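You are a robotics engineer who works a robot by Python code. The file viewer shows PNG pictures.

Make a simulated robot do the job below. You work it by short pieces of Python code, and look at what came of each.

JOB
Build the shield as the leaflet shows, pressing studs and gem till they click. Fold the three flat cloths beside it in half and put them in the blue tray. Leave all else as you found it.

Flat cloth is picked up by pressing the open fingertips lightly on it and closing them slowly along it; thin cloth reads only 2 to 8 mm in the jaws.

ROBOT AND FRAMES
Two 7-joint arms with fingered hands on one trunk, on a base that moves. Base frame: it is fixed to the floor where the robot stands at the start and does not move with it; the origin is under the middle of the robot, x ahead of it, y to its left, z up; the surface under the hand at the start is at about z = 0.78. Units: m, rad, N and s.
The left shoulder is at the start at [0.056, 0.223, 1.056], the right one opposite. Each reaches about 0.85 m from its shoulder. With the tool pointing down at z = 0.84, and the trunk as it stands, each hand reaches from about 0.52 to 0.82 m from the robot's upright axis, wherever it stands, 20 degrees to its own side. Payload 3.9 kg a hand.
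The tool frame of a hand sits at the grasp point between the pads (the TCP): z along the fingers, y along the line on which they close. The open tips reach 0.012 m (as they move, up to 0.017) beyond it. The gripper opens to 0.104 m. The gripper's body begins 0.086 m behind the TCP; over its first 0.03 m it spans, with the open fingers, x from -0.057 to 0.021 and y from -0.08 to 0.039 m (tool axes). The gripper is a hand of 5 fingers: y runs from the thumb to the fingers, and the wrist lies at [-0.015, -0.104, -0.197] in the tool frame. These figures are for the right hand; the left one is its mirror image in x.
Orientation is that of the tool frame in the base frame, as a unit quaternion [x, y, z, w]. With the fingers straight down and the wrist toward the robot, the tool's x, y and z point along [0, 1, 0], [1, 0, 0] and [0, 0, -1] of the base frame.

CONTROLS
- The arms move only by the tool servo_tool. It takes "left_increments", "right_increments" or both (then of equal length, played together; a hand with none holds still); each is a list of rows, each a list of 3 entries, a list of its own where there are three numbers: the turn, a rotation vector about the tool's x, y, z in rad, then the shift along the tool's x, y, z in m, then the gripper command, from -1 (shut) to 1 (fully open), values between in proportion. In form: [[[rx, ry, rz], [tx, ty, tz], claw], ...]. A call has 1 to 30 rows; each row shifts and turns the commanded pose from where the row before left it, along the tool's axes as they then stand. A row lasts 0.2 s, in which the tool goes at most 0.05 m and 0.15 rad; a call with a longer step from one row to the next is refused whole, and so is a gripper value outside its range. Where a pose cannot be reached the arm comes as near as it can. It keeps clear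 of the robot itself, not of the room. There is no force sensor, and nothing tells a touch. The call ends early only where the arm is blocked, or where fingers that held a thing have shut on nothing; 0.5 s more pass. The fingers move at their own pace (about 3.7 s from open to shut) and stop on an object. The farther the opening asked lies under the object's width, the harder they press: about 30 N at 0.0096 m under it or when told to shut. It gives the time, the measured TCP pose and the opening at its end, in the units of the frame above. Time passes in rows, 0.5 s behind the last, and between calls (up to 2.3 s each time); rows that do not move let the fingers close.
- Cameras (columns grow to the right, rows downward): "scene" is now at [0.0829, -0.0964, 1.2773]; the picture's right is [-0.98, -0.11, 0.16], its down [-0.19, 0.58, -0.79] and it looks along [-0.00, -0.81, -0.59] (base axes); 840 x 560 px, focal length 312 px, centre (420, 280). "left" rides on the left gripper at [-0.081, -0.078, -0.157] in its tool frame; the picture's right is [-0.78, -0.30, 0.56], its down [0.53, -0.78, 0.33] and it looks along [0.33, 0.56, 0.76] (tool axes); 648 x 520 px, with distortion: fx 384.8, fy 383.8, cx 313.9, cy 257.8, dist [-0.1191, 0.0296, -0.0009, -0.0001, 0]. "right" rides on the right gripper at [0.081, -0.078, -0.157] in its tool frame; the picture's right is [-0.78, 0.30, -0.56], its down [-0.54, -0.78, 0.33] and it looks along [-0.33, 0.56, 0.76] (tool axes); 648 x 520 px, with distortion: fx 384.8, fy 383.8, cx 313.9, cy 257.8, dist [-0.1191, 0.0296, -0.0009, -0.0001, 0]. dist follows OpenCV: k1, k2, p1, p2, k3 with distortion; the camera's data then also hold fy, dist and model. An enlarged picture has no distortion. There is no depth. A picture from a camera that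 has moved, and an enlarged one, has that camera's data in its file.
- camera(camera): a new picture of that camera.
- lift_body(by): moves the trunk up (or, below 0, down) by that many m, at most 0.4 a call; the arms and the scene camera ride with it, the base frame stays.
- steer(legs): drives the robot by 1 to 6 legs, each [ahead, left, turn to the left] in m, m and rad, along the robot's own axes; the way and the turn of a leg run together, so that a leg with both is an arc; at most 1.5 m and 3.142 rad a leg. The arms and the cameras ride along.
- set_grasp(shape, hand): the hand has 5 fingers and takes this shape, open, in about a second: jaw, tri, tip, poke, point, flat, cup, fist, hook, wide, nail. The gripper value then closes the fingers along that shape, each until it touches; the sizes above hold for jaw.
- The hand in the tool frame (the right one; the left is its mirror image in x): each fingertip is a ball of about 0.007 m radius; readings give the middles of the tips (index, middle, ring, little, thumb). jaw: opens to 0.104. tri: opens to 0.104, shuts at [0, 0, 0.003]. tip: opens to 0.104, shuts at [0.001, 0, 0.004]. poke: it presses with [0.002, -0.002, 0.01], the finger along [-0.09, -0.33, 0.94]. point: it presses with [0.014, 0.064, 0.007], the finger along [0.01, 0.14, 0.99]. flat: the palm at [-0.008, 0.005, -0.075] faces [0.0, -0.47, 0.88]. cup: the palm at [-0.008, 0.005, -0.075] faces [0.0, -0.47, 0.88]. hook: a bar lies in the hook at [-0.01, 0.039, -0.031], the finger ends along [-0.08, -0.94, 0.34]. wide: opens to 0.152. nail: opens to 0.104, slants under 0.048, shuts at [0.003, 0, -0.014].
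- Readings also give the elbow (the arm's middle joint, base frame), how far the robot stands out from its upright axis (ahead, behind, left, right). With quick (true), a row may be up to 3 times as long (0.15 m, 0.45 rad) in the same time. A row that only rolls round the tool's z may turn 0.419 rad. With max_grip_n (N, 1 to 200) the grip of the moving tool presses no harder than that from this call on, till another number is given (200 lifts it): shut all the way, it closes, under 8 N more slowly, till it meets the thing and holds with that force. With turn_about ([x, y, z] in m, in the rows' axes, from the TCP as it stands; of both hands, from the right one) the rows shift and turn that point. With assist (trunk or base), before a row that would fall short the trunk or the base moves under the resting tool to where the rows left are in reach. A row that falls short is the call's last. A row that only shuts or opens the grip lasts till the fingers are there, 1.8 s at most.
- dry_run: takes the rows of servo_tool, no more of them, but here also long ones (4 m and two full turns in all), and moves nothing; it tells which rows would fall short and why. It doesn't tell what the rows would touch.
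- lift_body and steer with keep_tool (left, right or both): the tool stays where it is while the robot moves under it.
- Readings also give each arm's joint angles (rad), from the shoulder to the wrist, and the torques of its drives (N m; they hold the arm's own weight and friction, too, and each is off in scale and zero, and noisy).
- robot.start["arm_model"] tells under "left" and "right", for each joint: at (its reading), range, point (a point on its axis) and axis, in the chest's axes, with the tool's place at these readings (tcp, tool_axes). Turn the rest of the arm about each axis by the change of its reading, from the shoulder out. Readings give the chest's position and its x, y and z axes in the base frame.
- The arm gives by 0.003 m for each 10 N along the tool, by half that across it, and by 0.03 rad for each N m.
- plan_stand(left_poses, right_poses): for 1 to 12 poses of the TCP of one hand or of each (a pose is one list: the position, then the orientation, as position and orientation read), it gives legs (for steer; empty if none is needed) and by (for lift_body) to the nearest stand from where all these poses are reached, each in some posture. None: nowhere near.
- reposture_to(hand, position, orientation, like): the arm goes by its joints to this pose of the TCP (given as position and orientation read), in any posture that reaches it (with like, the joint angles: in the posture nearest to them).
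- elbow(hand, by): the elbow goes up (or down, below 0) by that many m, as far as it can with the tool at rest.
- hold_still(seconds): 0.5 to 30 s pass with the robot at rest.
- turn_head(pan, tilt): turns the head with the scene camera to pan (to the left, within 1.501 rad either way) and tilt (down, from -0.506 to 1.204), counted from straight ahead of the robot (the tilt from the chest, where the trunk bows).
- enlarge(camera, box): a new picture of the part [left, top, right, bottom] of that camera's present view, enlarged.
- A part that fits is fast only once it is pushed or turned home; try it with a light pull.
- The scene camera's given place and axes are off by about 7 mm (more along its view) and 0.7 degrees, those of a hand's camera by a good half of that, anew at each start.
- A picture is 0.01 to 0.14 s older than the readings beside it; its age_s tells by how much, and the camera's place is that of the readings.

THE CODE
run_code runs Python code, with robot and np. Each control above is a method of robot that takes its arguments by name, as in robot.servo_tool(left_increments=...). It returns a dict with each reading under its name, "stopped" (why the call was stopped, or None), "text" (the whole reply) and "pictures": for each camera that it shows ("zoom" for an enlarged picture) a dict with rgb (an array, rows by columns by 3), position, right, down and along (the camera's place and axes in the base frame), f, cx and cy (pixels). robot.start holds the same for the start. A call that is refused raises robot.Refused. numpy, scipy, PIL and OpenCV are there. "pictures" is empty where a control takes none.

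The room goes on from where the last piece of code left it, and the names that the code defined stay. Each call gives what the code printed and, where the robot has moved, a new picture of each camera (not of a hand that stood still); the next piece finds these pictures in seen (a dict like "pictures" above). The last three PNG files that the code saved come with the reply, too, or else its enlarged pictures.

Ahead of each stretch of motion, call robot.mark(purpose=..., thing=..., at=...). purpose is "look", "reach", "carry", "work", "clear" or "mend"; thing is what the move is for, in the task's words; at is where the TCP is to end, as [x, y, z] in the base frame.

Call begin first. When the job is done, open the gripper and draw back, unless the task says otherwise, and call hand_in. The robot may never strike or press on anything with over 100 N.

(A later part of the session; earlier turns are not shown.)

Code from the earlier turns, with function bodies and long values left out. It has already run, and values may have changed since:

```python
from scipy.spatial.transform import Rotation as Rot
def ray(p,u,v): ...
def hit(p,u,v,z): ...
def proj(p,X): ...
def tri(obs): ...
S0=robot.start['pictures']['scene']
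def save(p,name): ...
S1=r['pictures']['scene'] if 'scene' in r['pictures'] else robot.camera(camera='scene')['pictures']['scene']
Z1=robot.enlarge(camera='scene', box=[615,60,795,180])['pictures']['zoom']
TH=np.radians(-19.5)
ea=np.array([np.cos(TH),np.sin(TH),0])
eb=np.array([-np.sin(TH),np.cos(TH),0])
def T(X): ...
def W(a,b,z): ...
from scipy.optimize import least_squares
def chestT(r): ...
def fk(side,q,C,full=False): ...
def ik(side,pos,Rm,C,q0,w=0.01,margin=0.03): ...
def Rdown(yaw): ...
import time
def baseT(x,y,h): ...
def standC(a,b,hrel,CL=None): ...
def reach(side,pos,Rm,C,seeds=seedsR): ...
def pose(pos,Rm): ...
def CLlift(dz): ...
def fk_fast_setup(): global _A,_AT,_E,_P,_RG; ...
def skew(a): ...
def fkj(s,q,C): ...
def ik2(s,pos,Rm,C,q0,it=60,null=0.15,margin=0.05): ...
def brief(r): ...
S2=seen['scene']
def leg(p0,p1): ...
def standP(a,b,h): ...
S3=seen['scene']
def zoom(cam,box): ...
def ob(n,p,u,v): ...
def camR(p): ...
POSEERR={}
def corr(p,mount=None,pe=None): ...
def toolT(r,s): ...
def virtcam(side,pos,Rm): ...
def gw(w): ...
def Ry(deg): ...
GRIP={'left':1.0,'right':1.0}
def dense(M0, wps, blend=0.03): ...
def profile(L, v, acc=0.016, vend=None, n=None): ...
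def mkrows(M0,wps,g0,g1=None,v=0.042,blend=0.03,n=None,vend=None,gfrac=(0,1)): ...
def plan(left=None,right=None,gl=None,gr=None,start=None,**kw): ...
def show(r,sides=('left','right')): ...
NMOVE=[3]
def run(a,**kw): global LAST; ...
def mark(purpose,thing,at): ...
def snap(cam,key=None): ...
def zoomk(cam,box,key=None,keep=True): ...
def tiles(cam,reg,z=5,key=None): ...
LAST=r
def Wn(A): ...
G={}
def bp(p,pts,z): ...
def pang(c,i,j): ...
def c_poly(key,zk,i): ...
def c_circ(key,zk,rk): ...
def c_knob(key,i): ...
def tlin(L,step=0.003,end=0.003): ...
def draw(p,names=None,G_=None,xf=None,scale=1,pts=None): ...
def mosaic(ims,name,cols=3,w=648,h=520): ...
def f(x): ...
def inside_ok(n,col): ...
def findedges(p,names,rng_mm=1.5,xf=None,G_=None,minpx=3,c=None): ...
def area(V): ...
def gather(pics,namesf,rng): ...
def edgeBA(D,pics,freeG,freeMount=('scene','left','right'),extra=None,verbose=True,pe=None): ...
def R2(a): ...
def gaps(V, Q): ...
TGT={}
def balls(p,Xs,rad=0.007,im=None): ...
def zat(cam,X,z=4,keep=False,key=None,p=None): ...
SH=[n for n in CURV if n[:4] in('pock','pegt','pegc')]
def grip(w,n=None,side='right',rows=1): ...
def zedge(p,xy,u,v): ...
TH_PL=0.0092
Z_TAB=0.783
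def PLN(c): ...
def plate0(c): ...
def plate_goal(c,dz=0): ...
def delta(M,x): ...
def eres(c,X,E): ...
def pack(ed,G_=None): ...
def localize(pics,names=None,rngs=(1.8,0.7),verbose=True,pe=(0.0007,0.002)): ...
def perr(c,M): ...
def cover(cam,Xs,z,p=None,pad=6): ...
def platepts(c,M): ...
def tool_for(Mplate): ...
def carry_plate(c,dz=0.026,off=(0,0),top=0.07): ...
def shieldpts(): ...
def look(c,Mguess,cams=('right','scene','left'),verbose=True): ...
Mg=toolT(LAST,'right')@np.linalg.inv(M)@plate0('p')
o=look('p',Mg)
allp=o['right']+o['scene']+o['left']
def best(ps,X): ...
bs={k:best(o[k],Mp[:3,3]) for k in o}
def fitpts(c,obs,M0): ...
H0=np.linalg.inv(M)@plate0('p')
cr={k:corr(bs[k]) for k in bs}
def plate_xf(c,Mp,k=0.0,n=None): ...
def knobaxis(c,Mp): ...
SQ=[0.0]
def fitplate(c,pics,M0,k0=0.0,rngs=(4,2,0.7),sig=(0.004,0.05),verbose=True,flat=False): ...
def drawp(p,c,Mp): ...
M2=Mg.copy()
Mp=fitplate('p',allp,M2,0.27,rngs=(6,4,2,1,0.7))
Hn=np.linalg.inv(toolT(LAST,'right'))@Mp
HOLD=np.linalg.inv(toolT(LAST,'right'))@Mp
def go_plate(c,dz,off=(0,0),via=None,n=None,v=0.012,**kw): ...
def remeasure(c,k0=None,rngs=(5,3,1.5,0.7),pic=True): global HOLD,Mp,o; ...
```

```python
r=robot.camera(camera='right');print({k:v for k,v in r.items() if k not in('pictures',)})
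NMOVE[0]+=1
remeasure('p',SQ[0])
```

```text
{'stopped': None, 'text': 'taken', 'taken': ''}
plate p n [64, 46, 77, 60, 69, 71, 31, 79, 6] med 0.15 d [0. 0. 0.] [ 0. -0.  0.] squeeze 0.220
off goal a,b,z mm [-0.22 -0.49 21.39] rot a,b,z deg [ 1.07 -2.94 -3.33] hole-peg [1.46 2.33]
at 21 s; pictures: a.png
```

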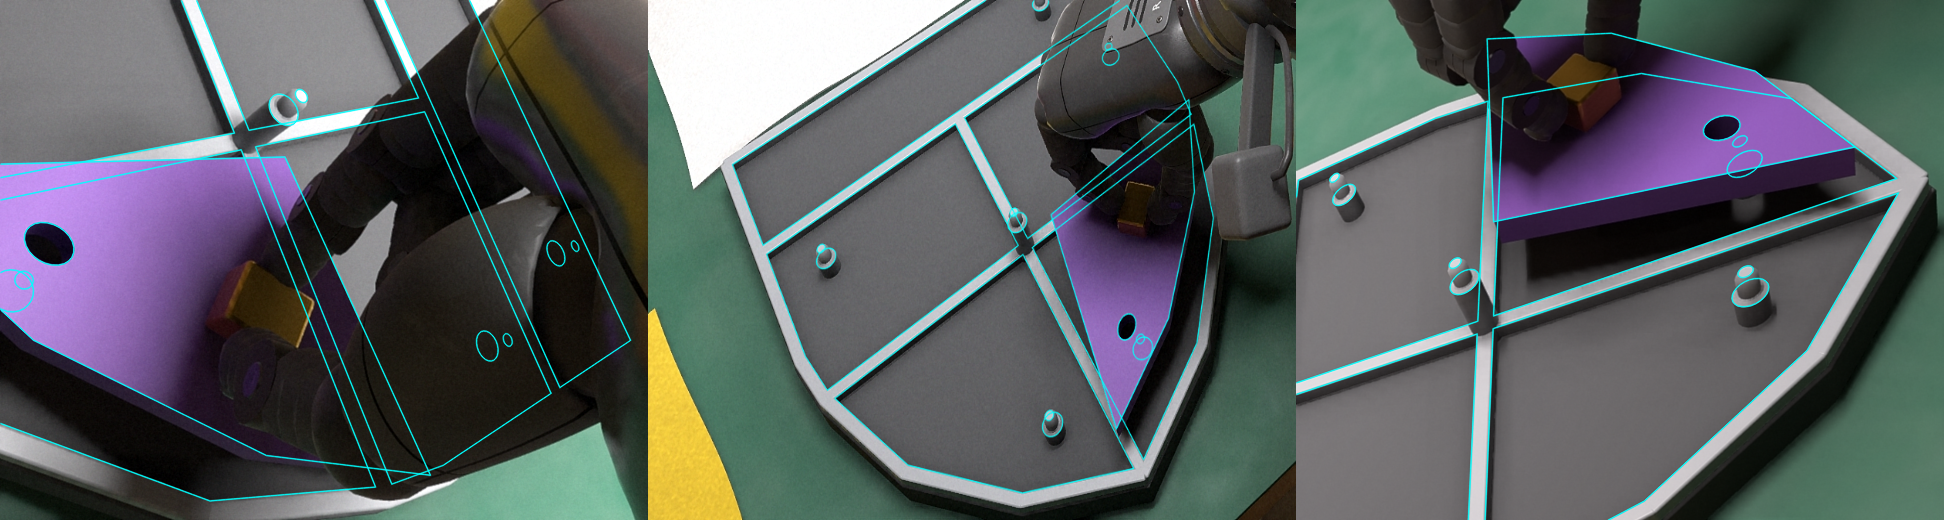

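```python
r=go_plate('p',0.0115,via=0.0205,v=0.009)
remeasure('p',SQ[0],rngs=(3,1.5,0.7));print(r['right_fingertips'])
b=zat('right',W(*G['peg_p'],0.82),6);save(b,'b.png')
```

```text
t 22.4 stopped None
right T [ 0.1266 -0.4969  0.8308] yaw 46.67 z [-0.0269  0.0179] w 0.0147 q [0.552, 0.742, -0.822, 1.873, 0.979, -1.051, -0.098] tau [12.16, 4.84, 5.09, 4.02, -0.03, 0.76, 0.02] elb [-0.1652 -0.7767  1.007 ]
plate p n [64, 27, 75, 38, 69, 71, 30, 83, 13, 18] med 0.14 d [ 0.01  0.01 -0.03] [0.05 0.89 0.11] squeeze 0.174
off goal a,b,z mm [-0.35 -0.72 10.87] rot a,b,z deg [-0.62  0.88 -0.02] hole-peg [-0.3  -0.43]
[[0.0005, 0.0111, 0.0039], [-0.0078, -0.0029, -0.0548], [-0.0253, -0.0063, -0.0614], [-0.0366, -0.0074, -0.0665], [0.0012, -0.0168, 0.002]]
at 22 s; pictures: scene, right, a.png, b.png
```

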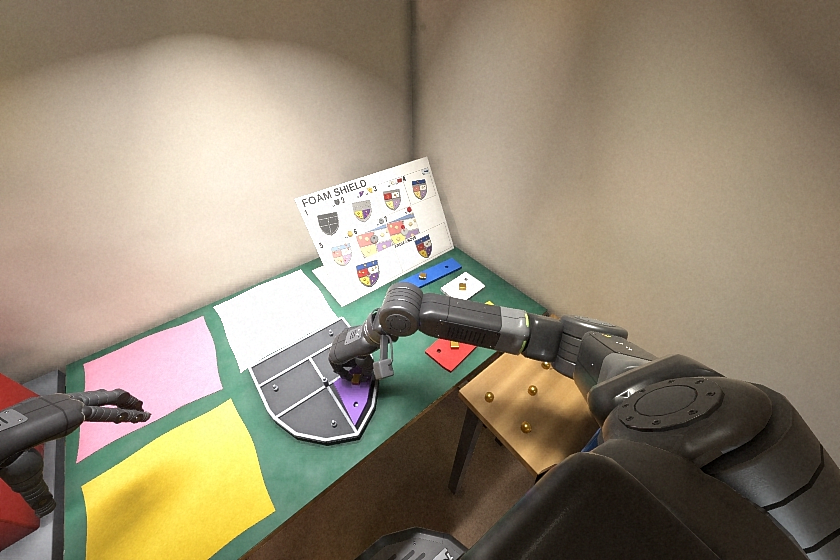

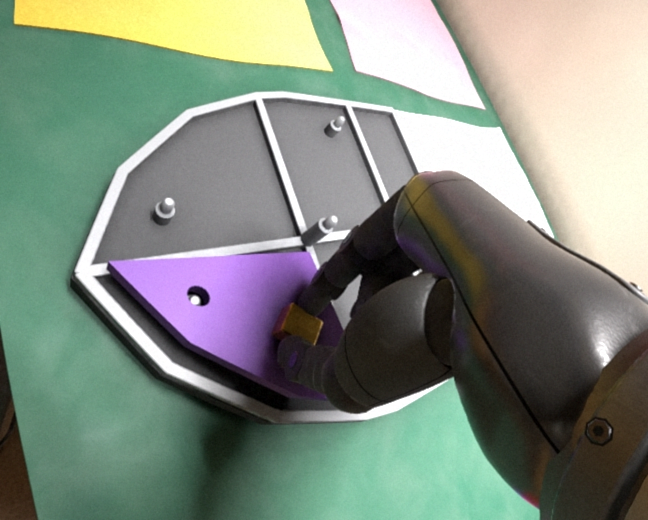

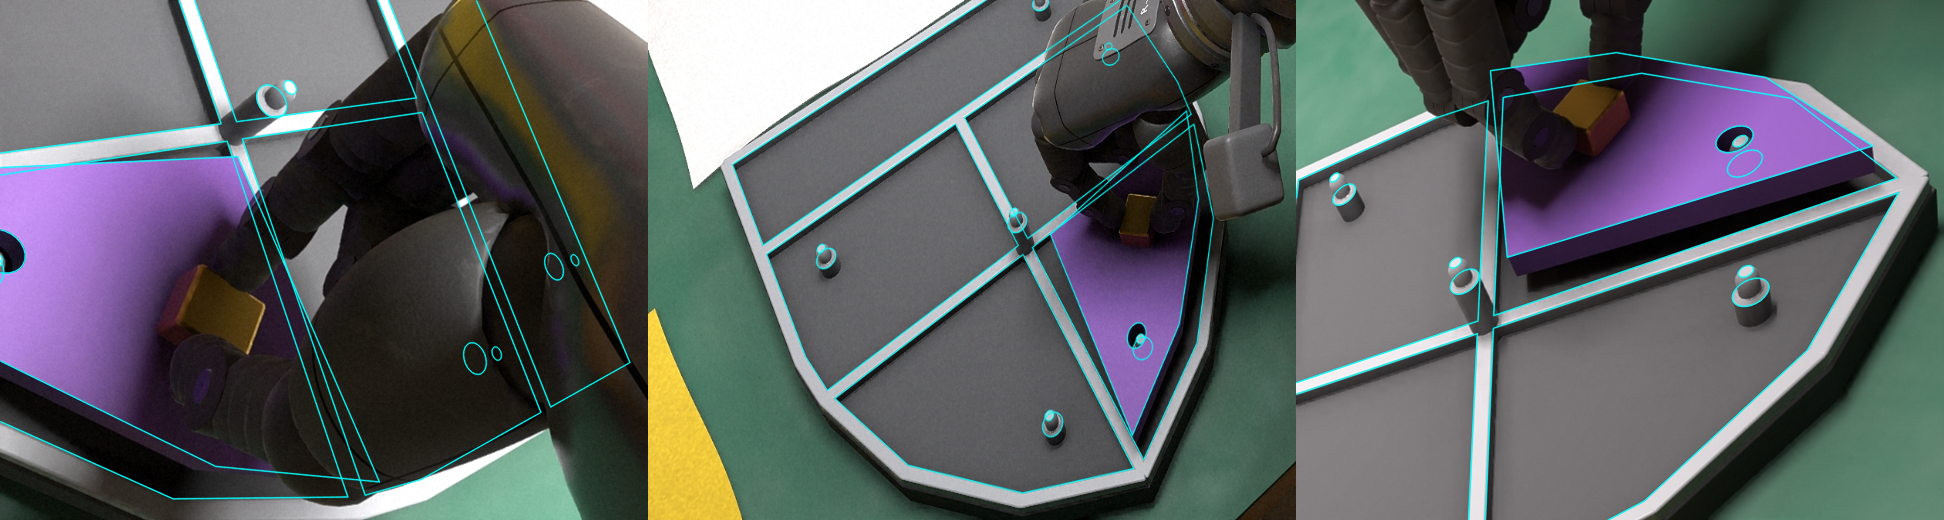

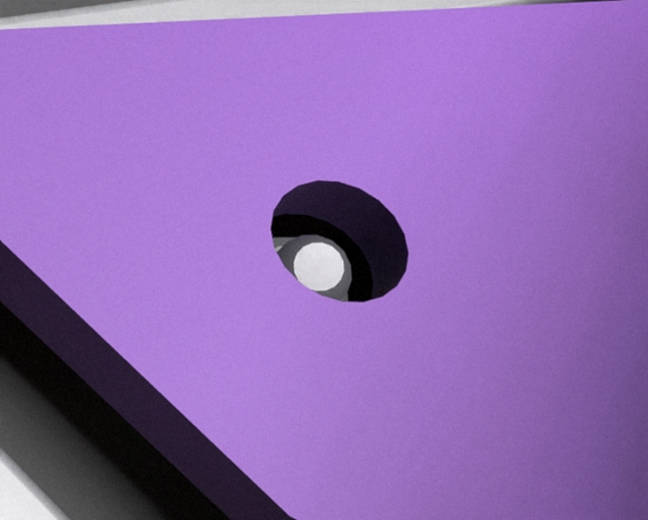

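```python
r=go_plate('p',0.0,via=0.0100,v=0.004)
remeasure('p',SQ[0],rngs=(3,1.5,0.7));print(r['right_fingertips'])
```

```text
t 23.7 stopped None
right T [ 0.127  -0.4958  0.8226] yaw 46.66 z [-0.0079  0.0303] w 0.0138 q [0.527, 0.742, -0.822, 1.864, 0.963, -1.005, -0.113] tau [10.54, 4.9, 3.48, 3.23, 0.0, 0.19, -0.02] elb [-0.1709 -0.7755  1.003 ]
plate p n [61, 24, 73, 31, 70, 73, 29, 83, 20, 23] med 0.09 d [-0.63 -0.37  1.09] [1.88 6.17 1.3 ] squeeze 0.145
off goal a,b,z mm [-0.26  0.04  3.71] rot a,b,z deg [-0.2   6.24  1.26] hole-peg [-0.53 -0.65]
[[0.0005, 0.0116, 0.0035], [-0.0077, -0.0034, -0.0529], [-0.0253, -0.0063, -0.0614], [-0.0366, -0.0074, -0.0665], [-0.0006, -0.017, 0.0031]]
at 24 s; pictures: scene, right, a.png
```

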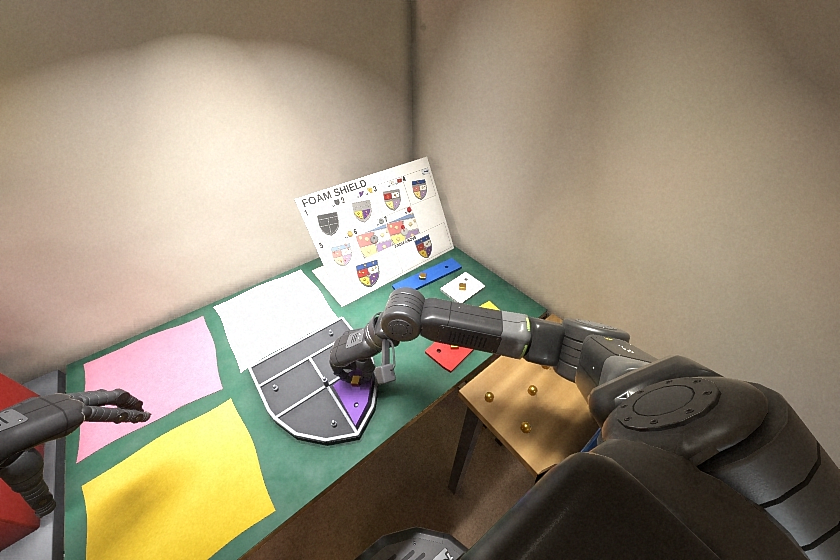

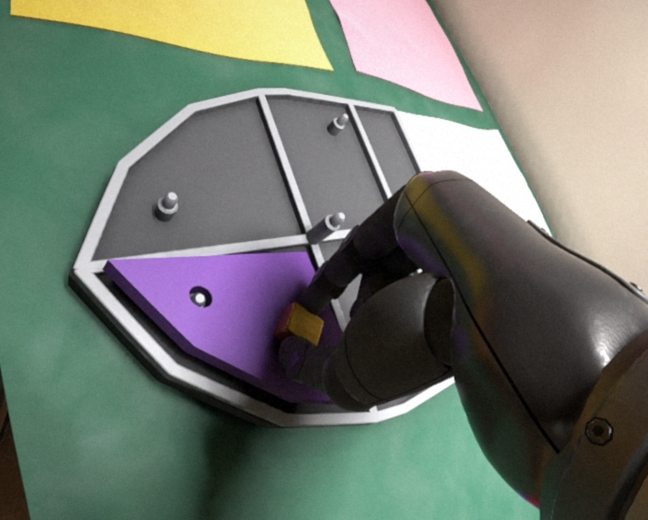

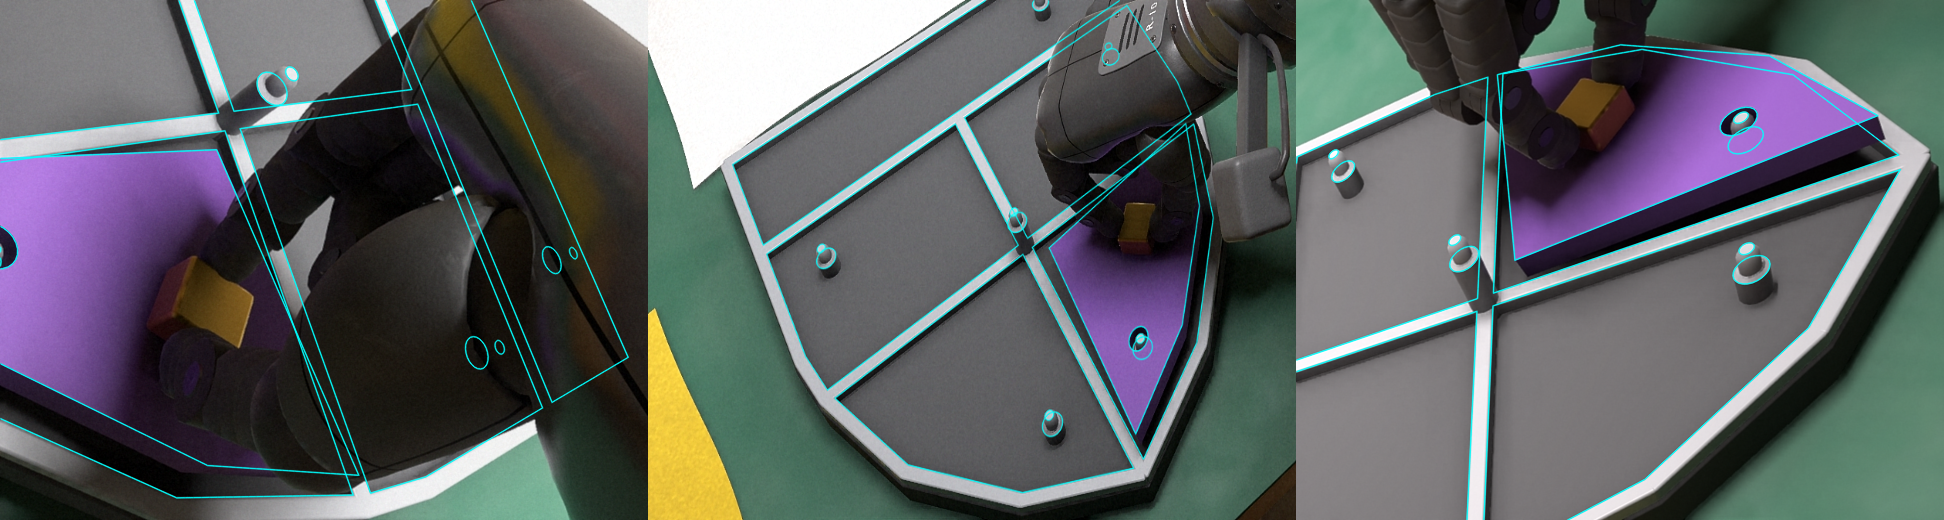

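```python
d=robot.dry_run(right_increments=[[[0,0,0],[0,0,0],-1.0]]);print(d['text']);print([k for k in d])
M=toolT(LAST,'right');print(np.array(LAST['right_fingertips'])@M[:3,:3].T+M[:3,3])
print(LAST['text'])
```

```text
every row is in reach
right fingertips at the last pose, as now bent (base frame): [[0.225, -0.773, 0.817], [0.216, -0.79, 0.873], [0.221, -0.807, 0.88], [0.225, -0.817, 0.886], [0.2, -0.787, 0.817]]
['stopped', 'text', 'every row is in reach', 'right fingertips at the last pose, as now bent (base frame)', 'pictures']
[[ 0.2253 -0.7739  0.8193]
 [ 0.2156 -0.7897  0.8752]
 [ 0.221  -0.807   0.8832]
 [ 0.2252 -0.8177  0.888 ]
 [ 0.2004 -0.7879  0.8192]]
time: 23.7
left_position: [0.3621, -0.4632, 0.9706]
left_orientation: [0.996, 0.091, 0.001, 0.002]
left_grip_width: 0.1038
left_shape: jaw
left_fingertips: [[-0.0066, 0.058, 0.0031], [0.0116, 0.0591, 0.004], [0.0275, 0.0606, 0.0], [0.043, 0.0573, -0.0181], [0.0006, -0.0591, 0.0022]]
left_joint angles: [1.038, 1.129, -1.059, 1.981, 1.494, -1.028, -0.213]
left_joint torques: [8.16, 2.92, 4.6, 1.42, 0.03, 0.77, -0.15]
left_elbow: [0.23, -0.083, 1.143]
right_position: [0.2152, -0.7797, 0.8226]
right_orientation: [0.521, 0.853, 0.014, -0.007]
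right_grip_width: 0.0138
right_shape: tip
right_fingertips: [[0.0005, 0.0116, 0.0035], [-0.0077, -0.0034, -0.0529], [-0.0253, -0.0063, -0.0614], [-0.0366, -0.0074, -0.0665], [-0.0006, -0.017, 0.0031]]
right_joint angles: [0.527, 0.742, -0.822, 1.864, 0.963, -1.005, -0.113]
right_joint torques: [10.54, 4.9, 3.48, 3.23, 0.0, 0.19, -0.02]
right_elbow: [-0.159, -0.944, 1.003]
right joints allow a turn about the tool's z of: [2.094, -3.142]
trunk travel left (down, up): [-0.33, 0.061]
robot x, y, heading: [-0.1139, -0.4865, -0.417]
stands out: [0.51, 0.35, 0.59, 0.51]
chest position: [-0.1409, -0.4769, 1.2159]
chest axes: [[0.9127, -0.4084, -0.0152], [0.4084, 0.9128, -0.0005], [0.0141, -0.0058, 0.9999]]
head pan, tilt: [-0.6, 0.749]
at 24 s; pictures: scene
```

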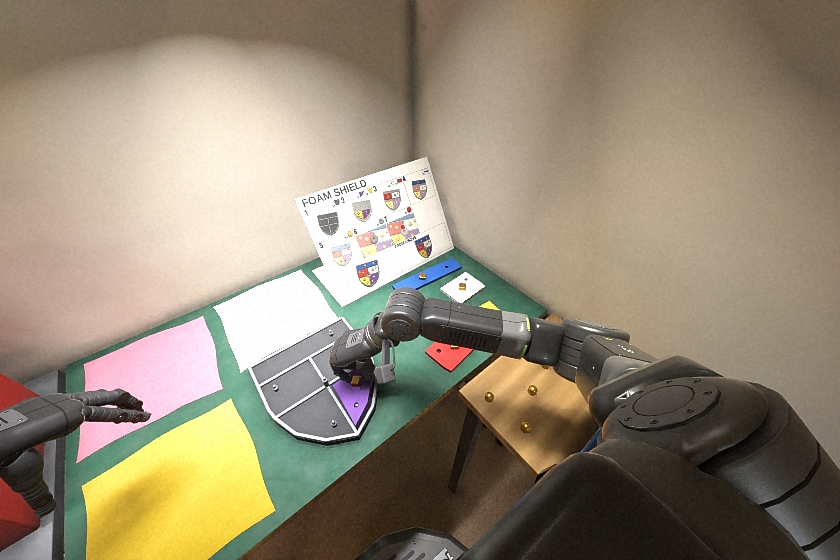

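```python
def getcmd(side='right',n=8):
    M=toolT(LAST,side);acc=[]
    for i in range(n):
        dw=np.ones(3)*0.001*(i+0.5)/n
        d=robot.dry_run(**{side+'_increments':[[[0,0,0],(M[:3,:3].T@dw).tolist(),GRIP[side]]]})
        acc.append(np.array(d[side+' fingertips at the last pose, as now bent (base frame)'])-dw)
    Y=np.mean(acc,0);X=np.array(LAST[side+'_fingertips'])
    Rm=Rot.align_vectors(Y-Y.mean(0),X-X.mean(0))[0].as_matrix();C=np.eye(4);C[:3,:3]=Rm;C[:3,3]=Y.mean(0)-Rm@X.mean(0)
    return C
Cc=getcmd();M=toolT(LAST,'right');print('cmd-meas',(T(Cc[:3,3])-T(M[:3,3]))*1e3,np.degrees(Rot.from_matrix(Cc[:3,:3]@M[:3,:3].T).as_rotvec()))
def holebot(c,Mp): return plate_xf(c,Mp)(0,np.array([[*G['hole_'+c],G['z_pl'][0]-TH_PL]]))[0]
hb=T(holebot('p',Mp));print(hb,G['peg_p'])
print(T(plate_xf('p',Mp)(0,np.c_[G['poly_p'],np.full(5,G['z_pl'][0]-TH_PL)])),G['pock_p'])
```

```text
cmd-meas [-0.3027  0.2082 -2.3503] [ 0.0321  0.4645 -0.3962]
[ 0.0789 -0.4714  0.8073] [ 0.0804 -0.4707]
[[ 0.1578 -0.4488  0.7986]
 [ 0.1591 -0.5501  0.7989]
 [ 0.1119 -0.5332  0.804 ]
 [ 0.0668 -0.4947  0.8088]
 [ 0.0423 -0.4503  0.8112]] [[ 0.1618 -0.4483]
 [ 0.1608 -0.5533]
 [ 0.1112 -0.5345]
 [ 0.0665 -0.4948]
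 [ 0.0415 -0.4472]]
at 24 s; pictures: scene
```

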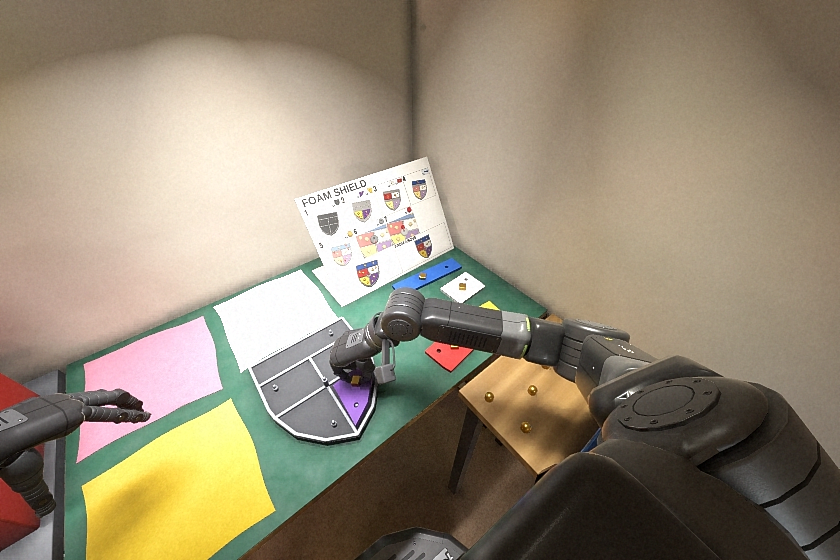

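```python
def on_axis(c,Mp,lift=0.001):
    rv=Rot.from_matrix(Mp[:3,:3]@plate_goal(c)[:3,:3].T).as_rotvec();N=Mp.copy();N[:3,:3]=Rot.from_rotvec([0,0,-rv[2]]).as_matrix()@Mp[:3,:3]
    hb=holebot(c,N);N[:3,3]+=W(*G['peg_'+c],hb[2]+lift)-hb;return N
M1=tool_for(on_axis('p',Mp,0.0008));M2=tool_for(plate_goal('p',0.0003))
mark('mend','purple plate',M2[:3,3])
A=plan(right=[(M1[:3,3],M1[:3,:3])],start={'right':Cc},v=0.003,n=2);B=plan(right=[(M2[:3,3],M2[:3,:3])],start={'right':M1},v=0.008,vend=0.004)
r=run({'right_increments':A['right_increments']+B['right_increments']})
remeasure('p',SQ[0],rngs=(5,3,1.5,0.7));print(r['right_fingertips'],T(holebot('p',Mp)))
```

```text
t 25.5 stopped None
right T [ 0.1262 -0.4958  0.8202] yaw 45.93 z [0.108  0.0356] w 0.0132 q [0.445, 0.768, -0.805, 1.927, 0.836, -0.895, -0.079] tau [11.22, 5.43, 4.96, 4.36, -0.15, 0.7, -0.06] elb [-0.1914 -0.7806  0.998 ]
plate p n [61, 41, 77, 53, 69, 74, 36, 82, 22, 29] med 0.13 d [ 0.3   0.17 -0.9 ] [0.13 0.24 0.75] squeeze 0.001
off goal a,b,z mm [0.5  0.36 0.2 ] rot a,b,z deg [ 0.19 -0.12  1.03] hole-peg [ 0.07 -0.17]
[[0.0002, 0.0133, 0.0041], [-0.0077, -0.0034, -0.0529], [-0.0253, -0.0063, -0.0614], [-0.0366, -0.0074, -0.0665], [-0.0005, -0.0178, 0.0026]] [ 0.0805 -0.4708  0.799 ]
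at 25 s; pictures: scene, right, a.png
```

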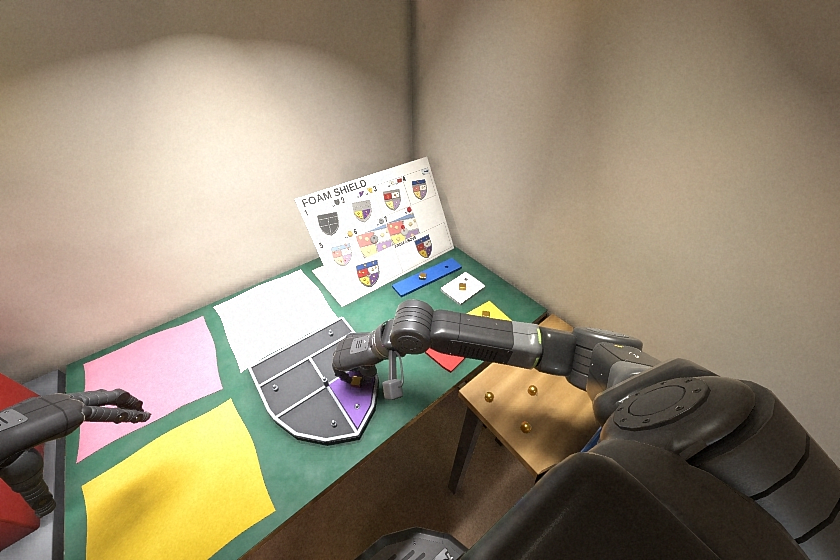

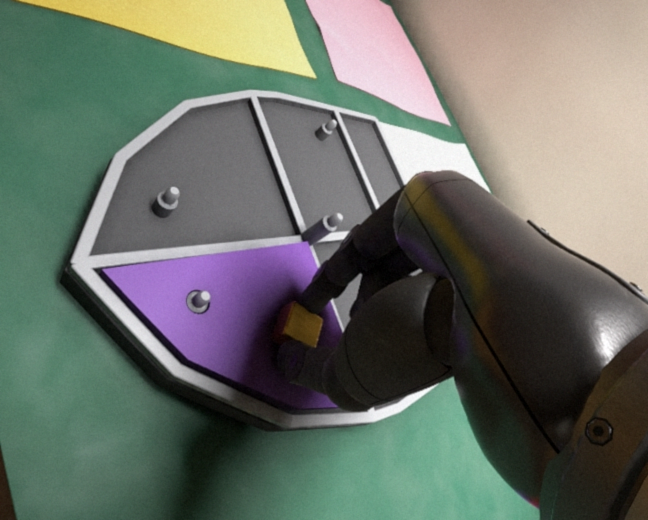

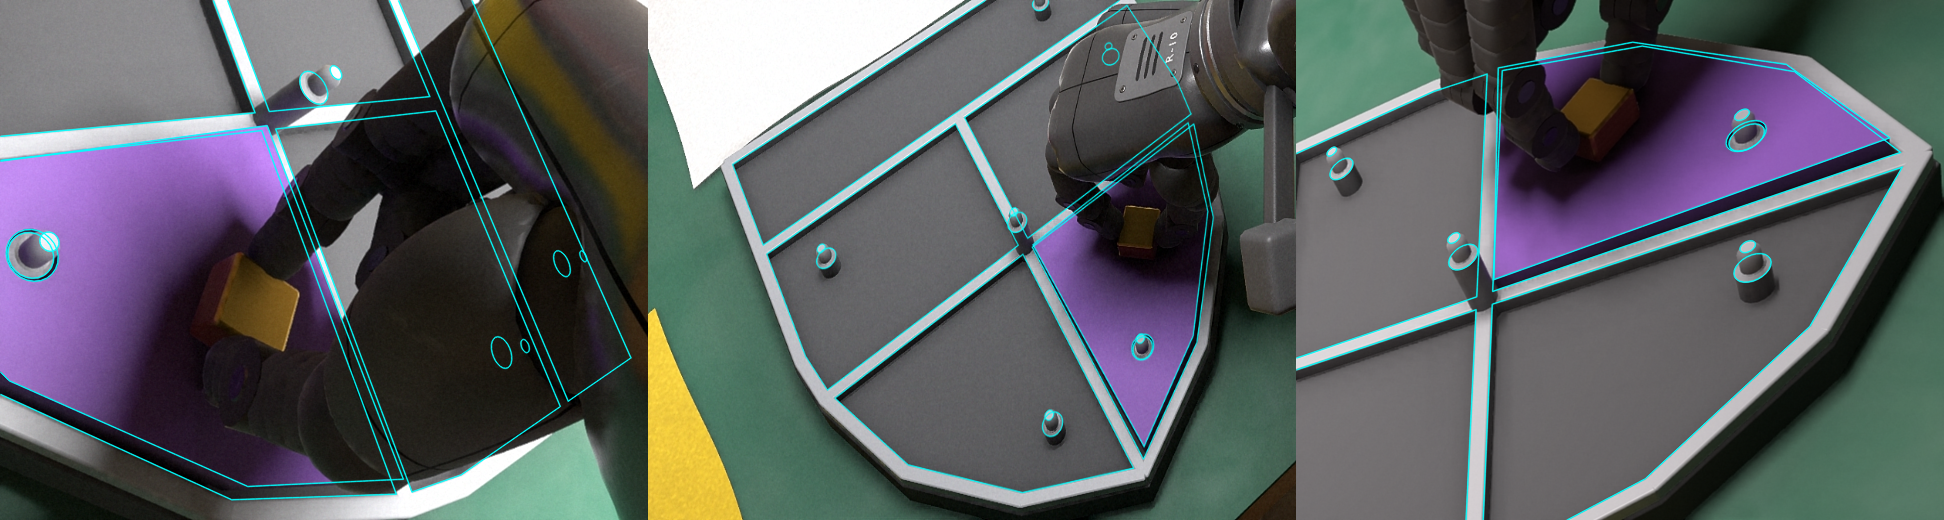

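```python
CMD={'right':getcmd('right'),'left':getcmd('left')}
def compose(M,rows):
    M=M.copy()
    for rv,t,_ in rows:
        M[:3,3]+=M[:3,:3]@np.array(t);M[:3,:3]=M[:3,:3]@Rot.from_rotvec(rv).as_matrix()
    return M
def run(a,**kw):
    global LAST
    r=robot.servo_tool(**a,**kw);LAST=r;NMOVE[0]+=1
    ss=[s for s in ('left','right') if s+'_increments' in a];show(r,ss)
    for s in ss:
        GRIP[s]=a[s+'_increments'][-1][2];CMD[s]=compose(CMD[s],a[s+'_increments'])
        if r['stopped']: CMD[s]=getcmd(s);print(r['text'][:300])
        M=toolT(r,s);print('  meas-cmd mm',((T(M[:3,3])-T(CMD[s][:3,3]))*1e3).round(2),np.degrees(Rot.from_matrix(M[:3,:3]@CMD[s][:3,:3].T).as_rotvec()).round(2))
    return r
def planc(**kw): return plan(start={s:CMD[s].copy() for s in CMD},**kw)
def predict(side,Ms):
    q=np.array(LAST[side+'_joint angles']);C=chestT(LAST)
    for M in Ms:
        q,e,m,P=ik2(side,M[:3,3],M[:3,:3],C,q,null=0.05);print('pred',q.round(2),'err %.4f margin %.2f'%(e,m),'elbow',T(P[3]).round(3),'wrist',T(P[5]).round(3))
def mk(p,Rm): M=np.eye(4);M[:3,:3]=Rm;M[:3,3]=p;return M
def release_and_reach(c,yaw,zg=0.8038,top=0.87,wopen=0.036):
    k=G['knob_'+c];tp=W(k[0],k[1],zg);C=CMD['right'];up=C[:3,3].copy();up[2]=top
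    GRIP['right']=gw(0.026)
    A=planc(right=[(up,C[:3,:3]),(W(k[0],k[1],top),Ry(yaw)),(tp,Ry(yaw))],gr=gw(wopen),gfrac=(0,0.2),blend=0.035,vend=0.005,v=0.04)
    GRIP['right']=-1
    A['right_increments']=[[[0,0,0],[0,0,0],gw(0.026)]]+A['right_increments'];return A,tp
A,tp=release_and_reach('y',np.degrees(G['knob_y'][2]))
predict('right',[compose(CMD['right'],A['right_increments'])]);print(len(A['right_increments']),robot.dry_run(**A)['text'][:60])
```

```text
pred [ 0.33  1.21 -0.57  1.23  1.96 -0.93 -1.24] err 0.0000 margin 0.91 elbow [-0.258 -0.859  1.102] wrist [ 0.016 -0.941  1.001]
16 every row is in reach
right fingertips at the last pose, as
at 25 s; pictures: scene
```

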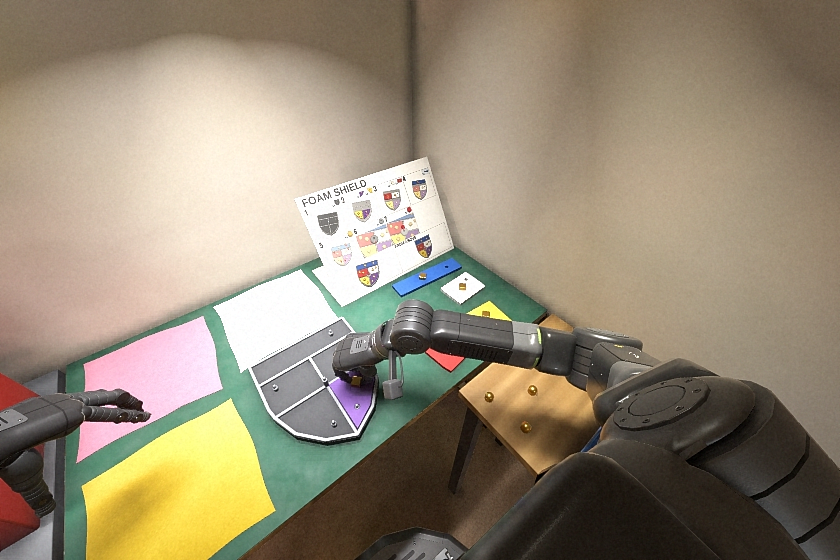

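```python
for p in (S0,S1,S2,Z1):p['cam']='scene'
def line2(p,u,v):
    o,d=ray(corr(p),u,v);return T(o)[:2],np.array([d@ea,d@eb])
Ls=[line2(S0,349,60),line2(S3,411,100),line2(S2,725,62)]
Aa=np.array([[-d[1],d[0]] for o,d in Ls]);bb=np.array([np.array([-d[1],d[0]])@o for o,d in Ls]);print(np.linalg.lstsq(Aa,bb,rcond=None)[0])
print(T(hit(corr(S3),546,312,Z_TAB)),T(hit(corr(S3),600,346,Z_TAB)),T(hit(corr(S0),610,428,0.0)))
z=zoom('scene',[500,270,640,363])
```

```text
[ 0.5894 -1.0171]
[-0.0045 -1.01    0.783 ] [-0.1531 -1.019   0.783 ] [-0.8879 -1.0812  0.    ]
at 25 s; pictures: 241_zoom.png
```

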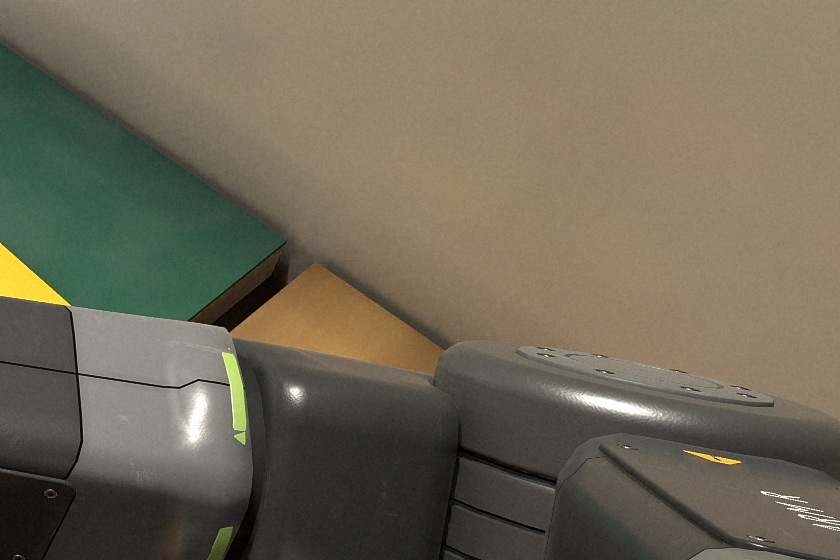

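```python
p=snap('scene');_,_,_,P=fkj('right',np.array(LAST['right_joint angles']),chestT(LAST))
z=zat('scene',P[5],4,p=p)
im=balls(z,[P[5]],0.06);im=balls(z,[P[5],P[6],P[4]],0.005,im);save({'rgb':im},'a.png')
```

```text
at 25 s; pictures: a.png
```

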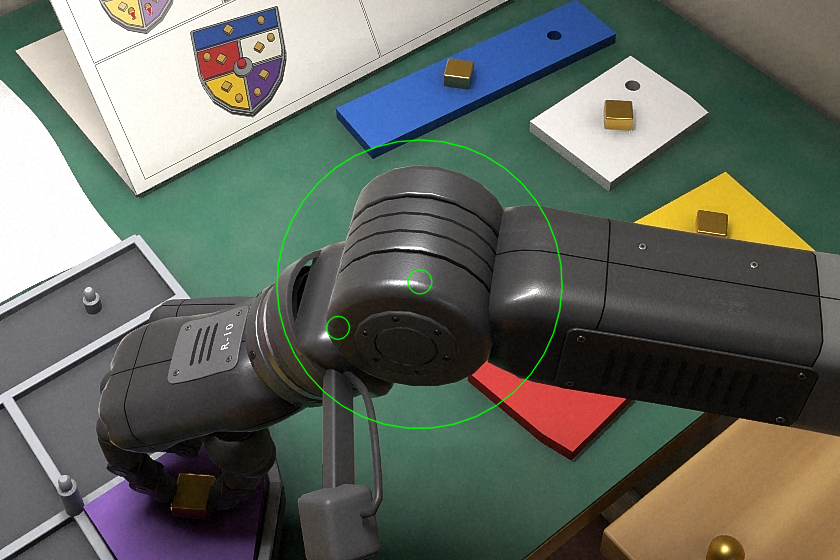

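```python
mark('clear','purple plate',CMD['right'][:3,3])
r=run({'right_increments':A['right_increments'][:1]})
mark('reach','yellow plate',tp)
r=run({'right_increments':A['right_increments'][1:]})
def pickview(c):
    ps=cover('right',platepts(c,plate0(c)),2.5);localize(ps,PLN(c),rngs=(3,1.5,0.7))
    M=toolT(LAST,'right');tw=np.array(LAST['right_fingertips'])@M[:3,:3].T+M[:3,3]
    e=POSEERR.get(ps[0]['key'],np.zeros(6));cpos=corr(ps[0],None,np.zeros(6))['position'];tw=tw+e[:3]+np.cross(e[3:],tw-cpos)
    print('tips rel knob (tool axes, mm; z = below plate top)',(((tw[[0,4]]-plate0(c)[:3,3])@M[:3,:3])*1e3).round(1))
    a=zat('right',plate0(c)[:3,3],3);b=zat('scene',plate0(c)[:3,3],6);mosaic([balls(a,tw[[0,4]],im=draw(a,PLN(c))),b['rgb']],'a.png',2)
pickview('y')
```

```text
t 27.0 stopped None
right T [ 0.1263 -0.4961  0.8201] yaw 45.93 z [0.108  0.0356] w 0.0303 q [0.445, 0.768, -0.805, 1.927, 0.836, -0.895, -0.08] tau [10.64, 5.13, 4.32, 3.81, -0.05, 0.68, 0.0] elb [-0.1914 -0.7806  0.998 ]
  meas-cmd mm [ 0.27 -0.04  0.62] [ 0.28 -0.43  0.56]
t 30.4 stopped None
right T [ 0.0901 -0.8631  0.8015] yaw 41.01 z [0.0055 0.013 ] w 0.0375 q [0.305, 1.162, -0.48, 1.203, 1.904, -0.986, -1.244] tau [9.88, 12.84, 4.89, 1.22, 0.31, 0.18, -0.03] elb [-0.2558 -0.8565  1.088 ]
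  meas-cmd mm [ 4.16 -1.58 -2.3 ] [ 0.59 -0.55  0.71]
right14 n 129 med 0.09 [ 0.37 -0.11  0.29] [-0.05  -0.024  0.004]
tips rel knob (tool axes, mm; z = below plate top) [[ -3.6  27.5  -5.2]
 [ -4.3 -24.7  -6.3]]
at 30 s; pictures: scene, right, a.png
```

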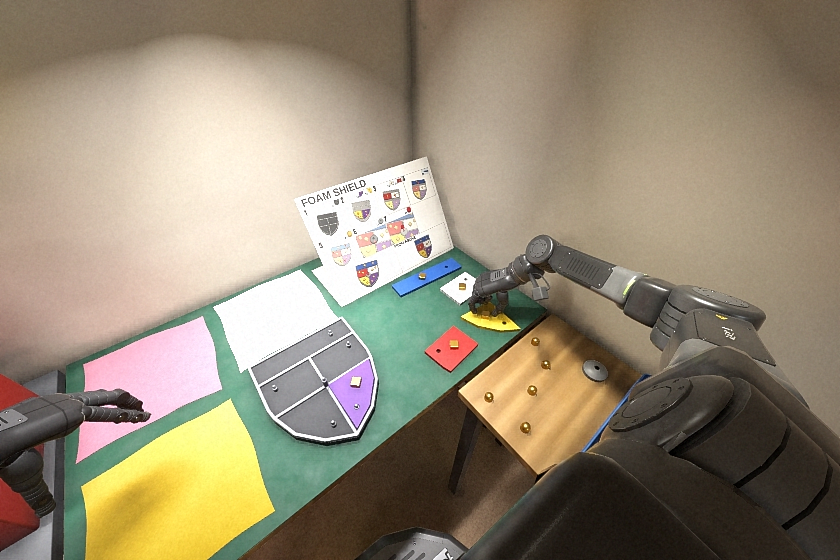

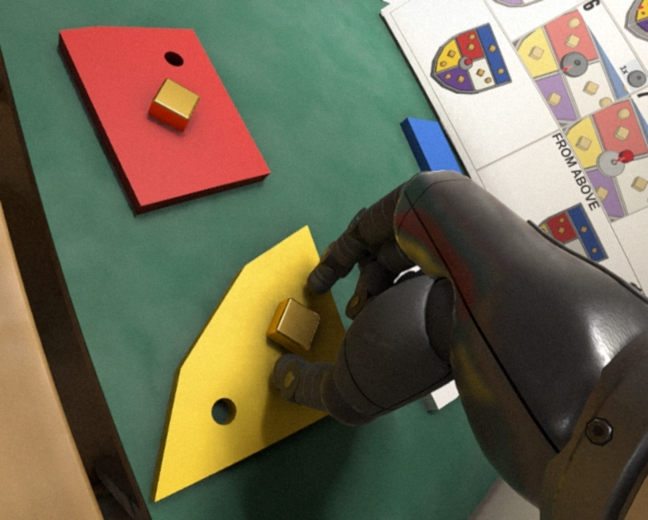

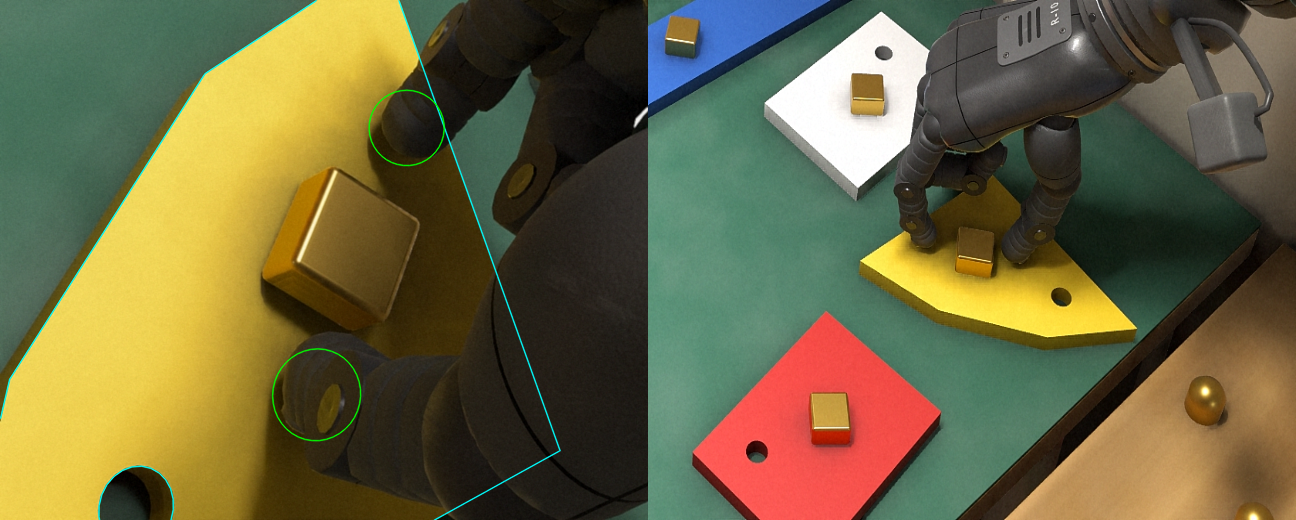

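```python
def drytips(side,t):
    d=robot.dry_run(**{side+'_increments':[[[0,0,0],[float(x) for x in t],GRIP[side]]]})
    k=[k for k in d if k.startswith(side+' fingertips at the last pose')]
    return np.array(d[k[0]]) if k else None
print(drytips('right',[0,0,0]),drytips('right',[1.0,0,0]))
```

```text
[[ 0.082 -1.103  0.797]
 [ 0.058 -1.123  0.848]
 [ 0.061 -1.139  0.856]
 [ 0.064 -1.15   0.862]
 [ 0.034 -1.122  0.797]] [[-0.285 -0.173  0.8  ]
 [-0.309 -0.192  0.851]
 [-0.306 -0.208  0.86 ]
 [-0.302 -0.22   0.866]
 [-0.332 -0.192  0.801]]
at 30 s; pictures: scene
```

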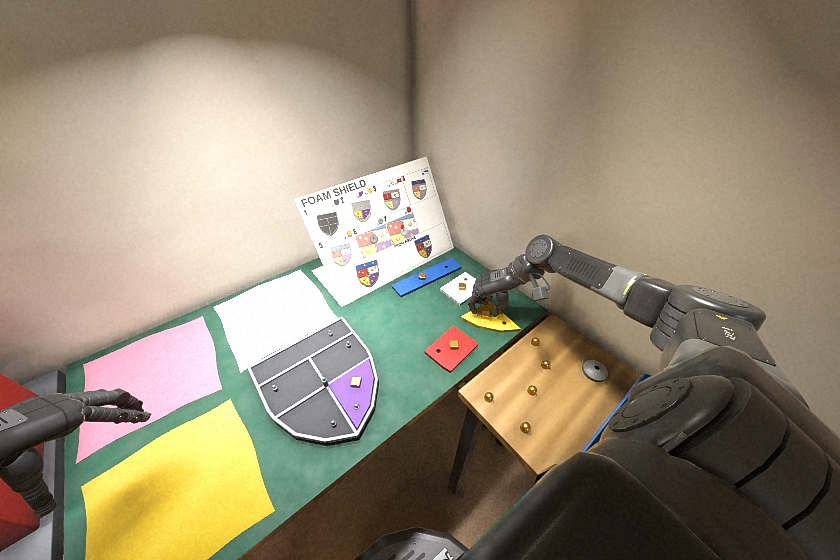

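```python
def getcmd(side='right'):
    X=np.array(LAST[side+'_fingertips']);ts=np.array([[1.0,0,0],[-1.0003,0,0],[0,1.0006,0],[0,-1.0002,0],[0.0004,0.0003,-0.5005],[0.0002,0.0007,0.0005]])
    Y=np.array([drytips(side,t).mean(0) for t in ts]);Xs=ts+X.mean(0)
    Rm=Rot.align_vectors(Y-Y.mean(0),Xs-Xs.mean(0))[0].as_matrix();C=np.eye(4);C[:3,:3]=Rm;C[:3,3]=Y.mean(0)-Rm@Xs.mean(0);return C
t=time.time()
for s in ('right','left'):
    CMD[s]=getcmd(s);M=toolT(LAST,s);print(s,T(CMD[s][:3,3]),'meas-cmd mm',((T(M[:3,3])-T(CMD[s][:3,3]))*1e3).round(2),np.degrees(Rot.from_matrix(M[:3,:3]@CMD[s][:3,:3].T).as_rotvec()).round(2))
print(time.time()-t)
```

```text
right [ 0.0908 -0.8618  0.8006] meas-cmd mm [-0.75 -1.31  0.93] [ 0.21 -0.12  0.02]
left [ 0.1599 -0.149   0.9708] meas-cmd mm [-0.25 -0.44  0.1 ] [-0.16 -0.21 -0.07]
4.147907018661499
at 30 s; pictures: scene
```

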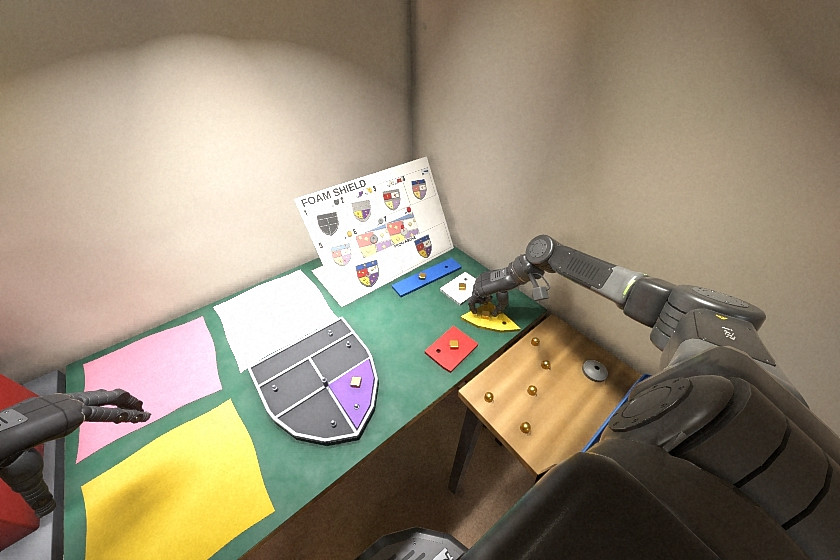

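```python
k=G['knob_y'];tp=W(k[0],k[1],0.8035)
mark('reach','yellow plate',tp)
A=planc(right=[(tp,Ry(np.degrees(k[2])))],gr=gw(0.027),n=2)
A['right_increments']+=[[[0,0,0],[0,0,0],-1.0]]
r=run(A,max_grip_n=3);print(r['right_fingertips'])
def afterclose(c):
    global HOLD,Mp
    ps=cover('right',platepts(c,plate0(c)),2.2)
    others=[n for cc in 'pyrwb' if cc!=c and cc not in PLACED for n in PLN(cc)]
    tips=np.array(LAST['right_fingertips']);k0=float(np.clip((0.0311-(tips[0,1]-tips[4,1]))/0.018,0,0.26))
    ps2=cover('scene',platepts(c,plate0(c)),6);ps2+=cover('scene',shieldpts(),5);localize(ps2)
    Mp=fitplate(c,ps+ps2,plate0(c),k0,rngs=(5,3,1.5,0.7),sig=(0.004,0.03));HOLD=np.linalg.inv(toolT(LAST,'right'))@Mp
    mosaic([drawp(best(ps,Mp[:3,3]),c,Mp),drawp(best(ps2,Mp[:3,3]),c,Mp)],'a.png',2);print('k0',k0,HOLD[:3,3])
PLACED=['p']
afterclose('y')
```

```text
t 33.0 stopped None
right T [ 0.0851 -0.8617  0.8032] yaw 40.53 z [-0.0004  0.0063] w 0.0174 q [0.302, 1.204, -0.525, 1.243, 1.937, -0.944, -1.225] tau [9.25, 13.65, 5.63, 1.65, 0.44, 0.32, 0.07] elb [-0.2608 -0.8604  1.098 ]
  meas-cmd mm [-0.8  -0.15 -0.3 ] [ 0.35 -0.1   0.23]
[[0.001, 0.0155, 0.0033], [-0.0074, -0.0028, -0.0525], [-0.025, -0.0062, -0.0596], [-0.0362, -0.0072, -0.0664], [0.0004, -0.0149, 0.0035]]
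scene15 n 1161 med 0.09 [ 0.18 -0.13 -0.07] [ 0.016 -0.008  0.009]
plate y n [78, 70, 90] med 0.14 d [ 1.62  1.51 -0.13] [0.12 0.06 0.7 ] squeeze 0.030
k0 0.03888888888888885 [0.0004 0.0027 0.0109]
at 33 s; pictures: scene, right, a.png
```

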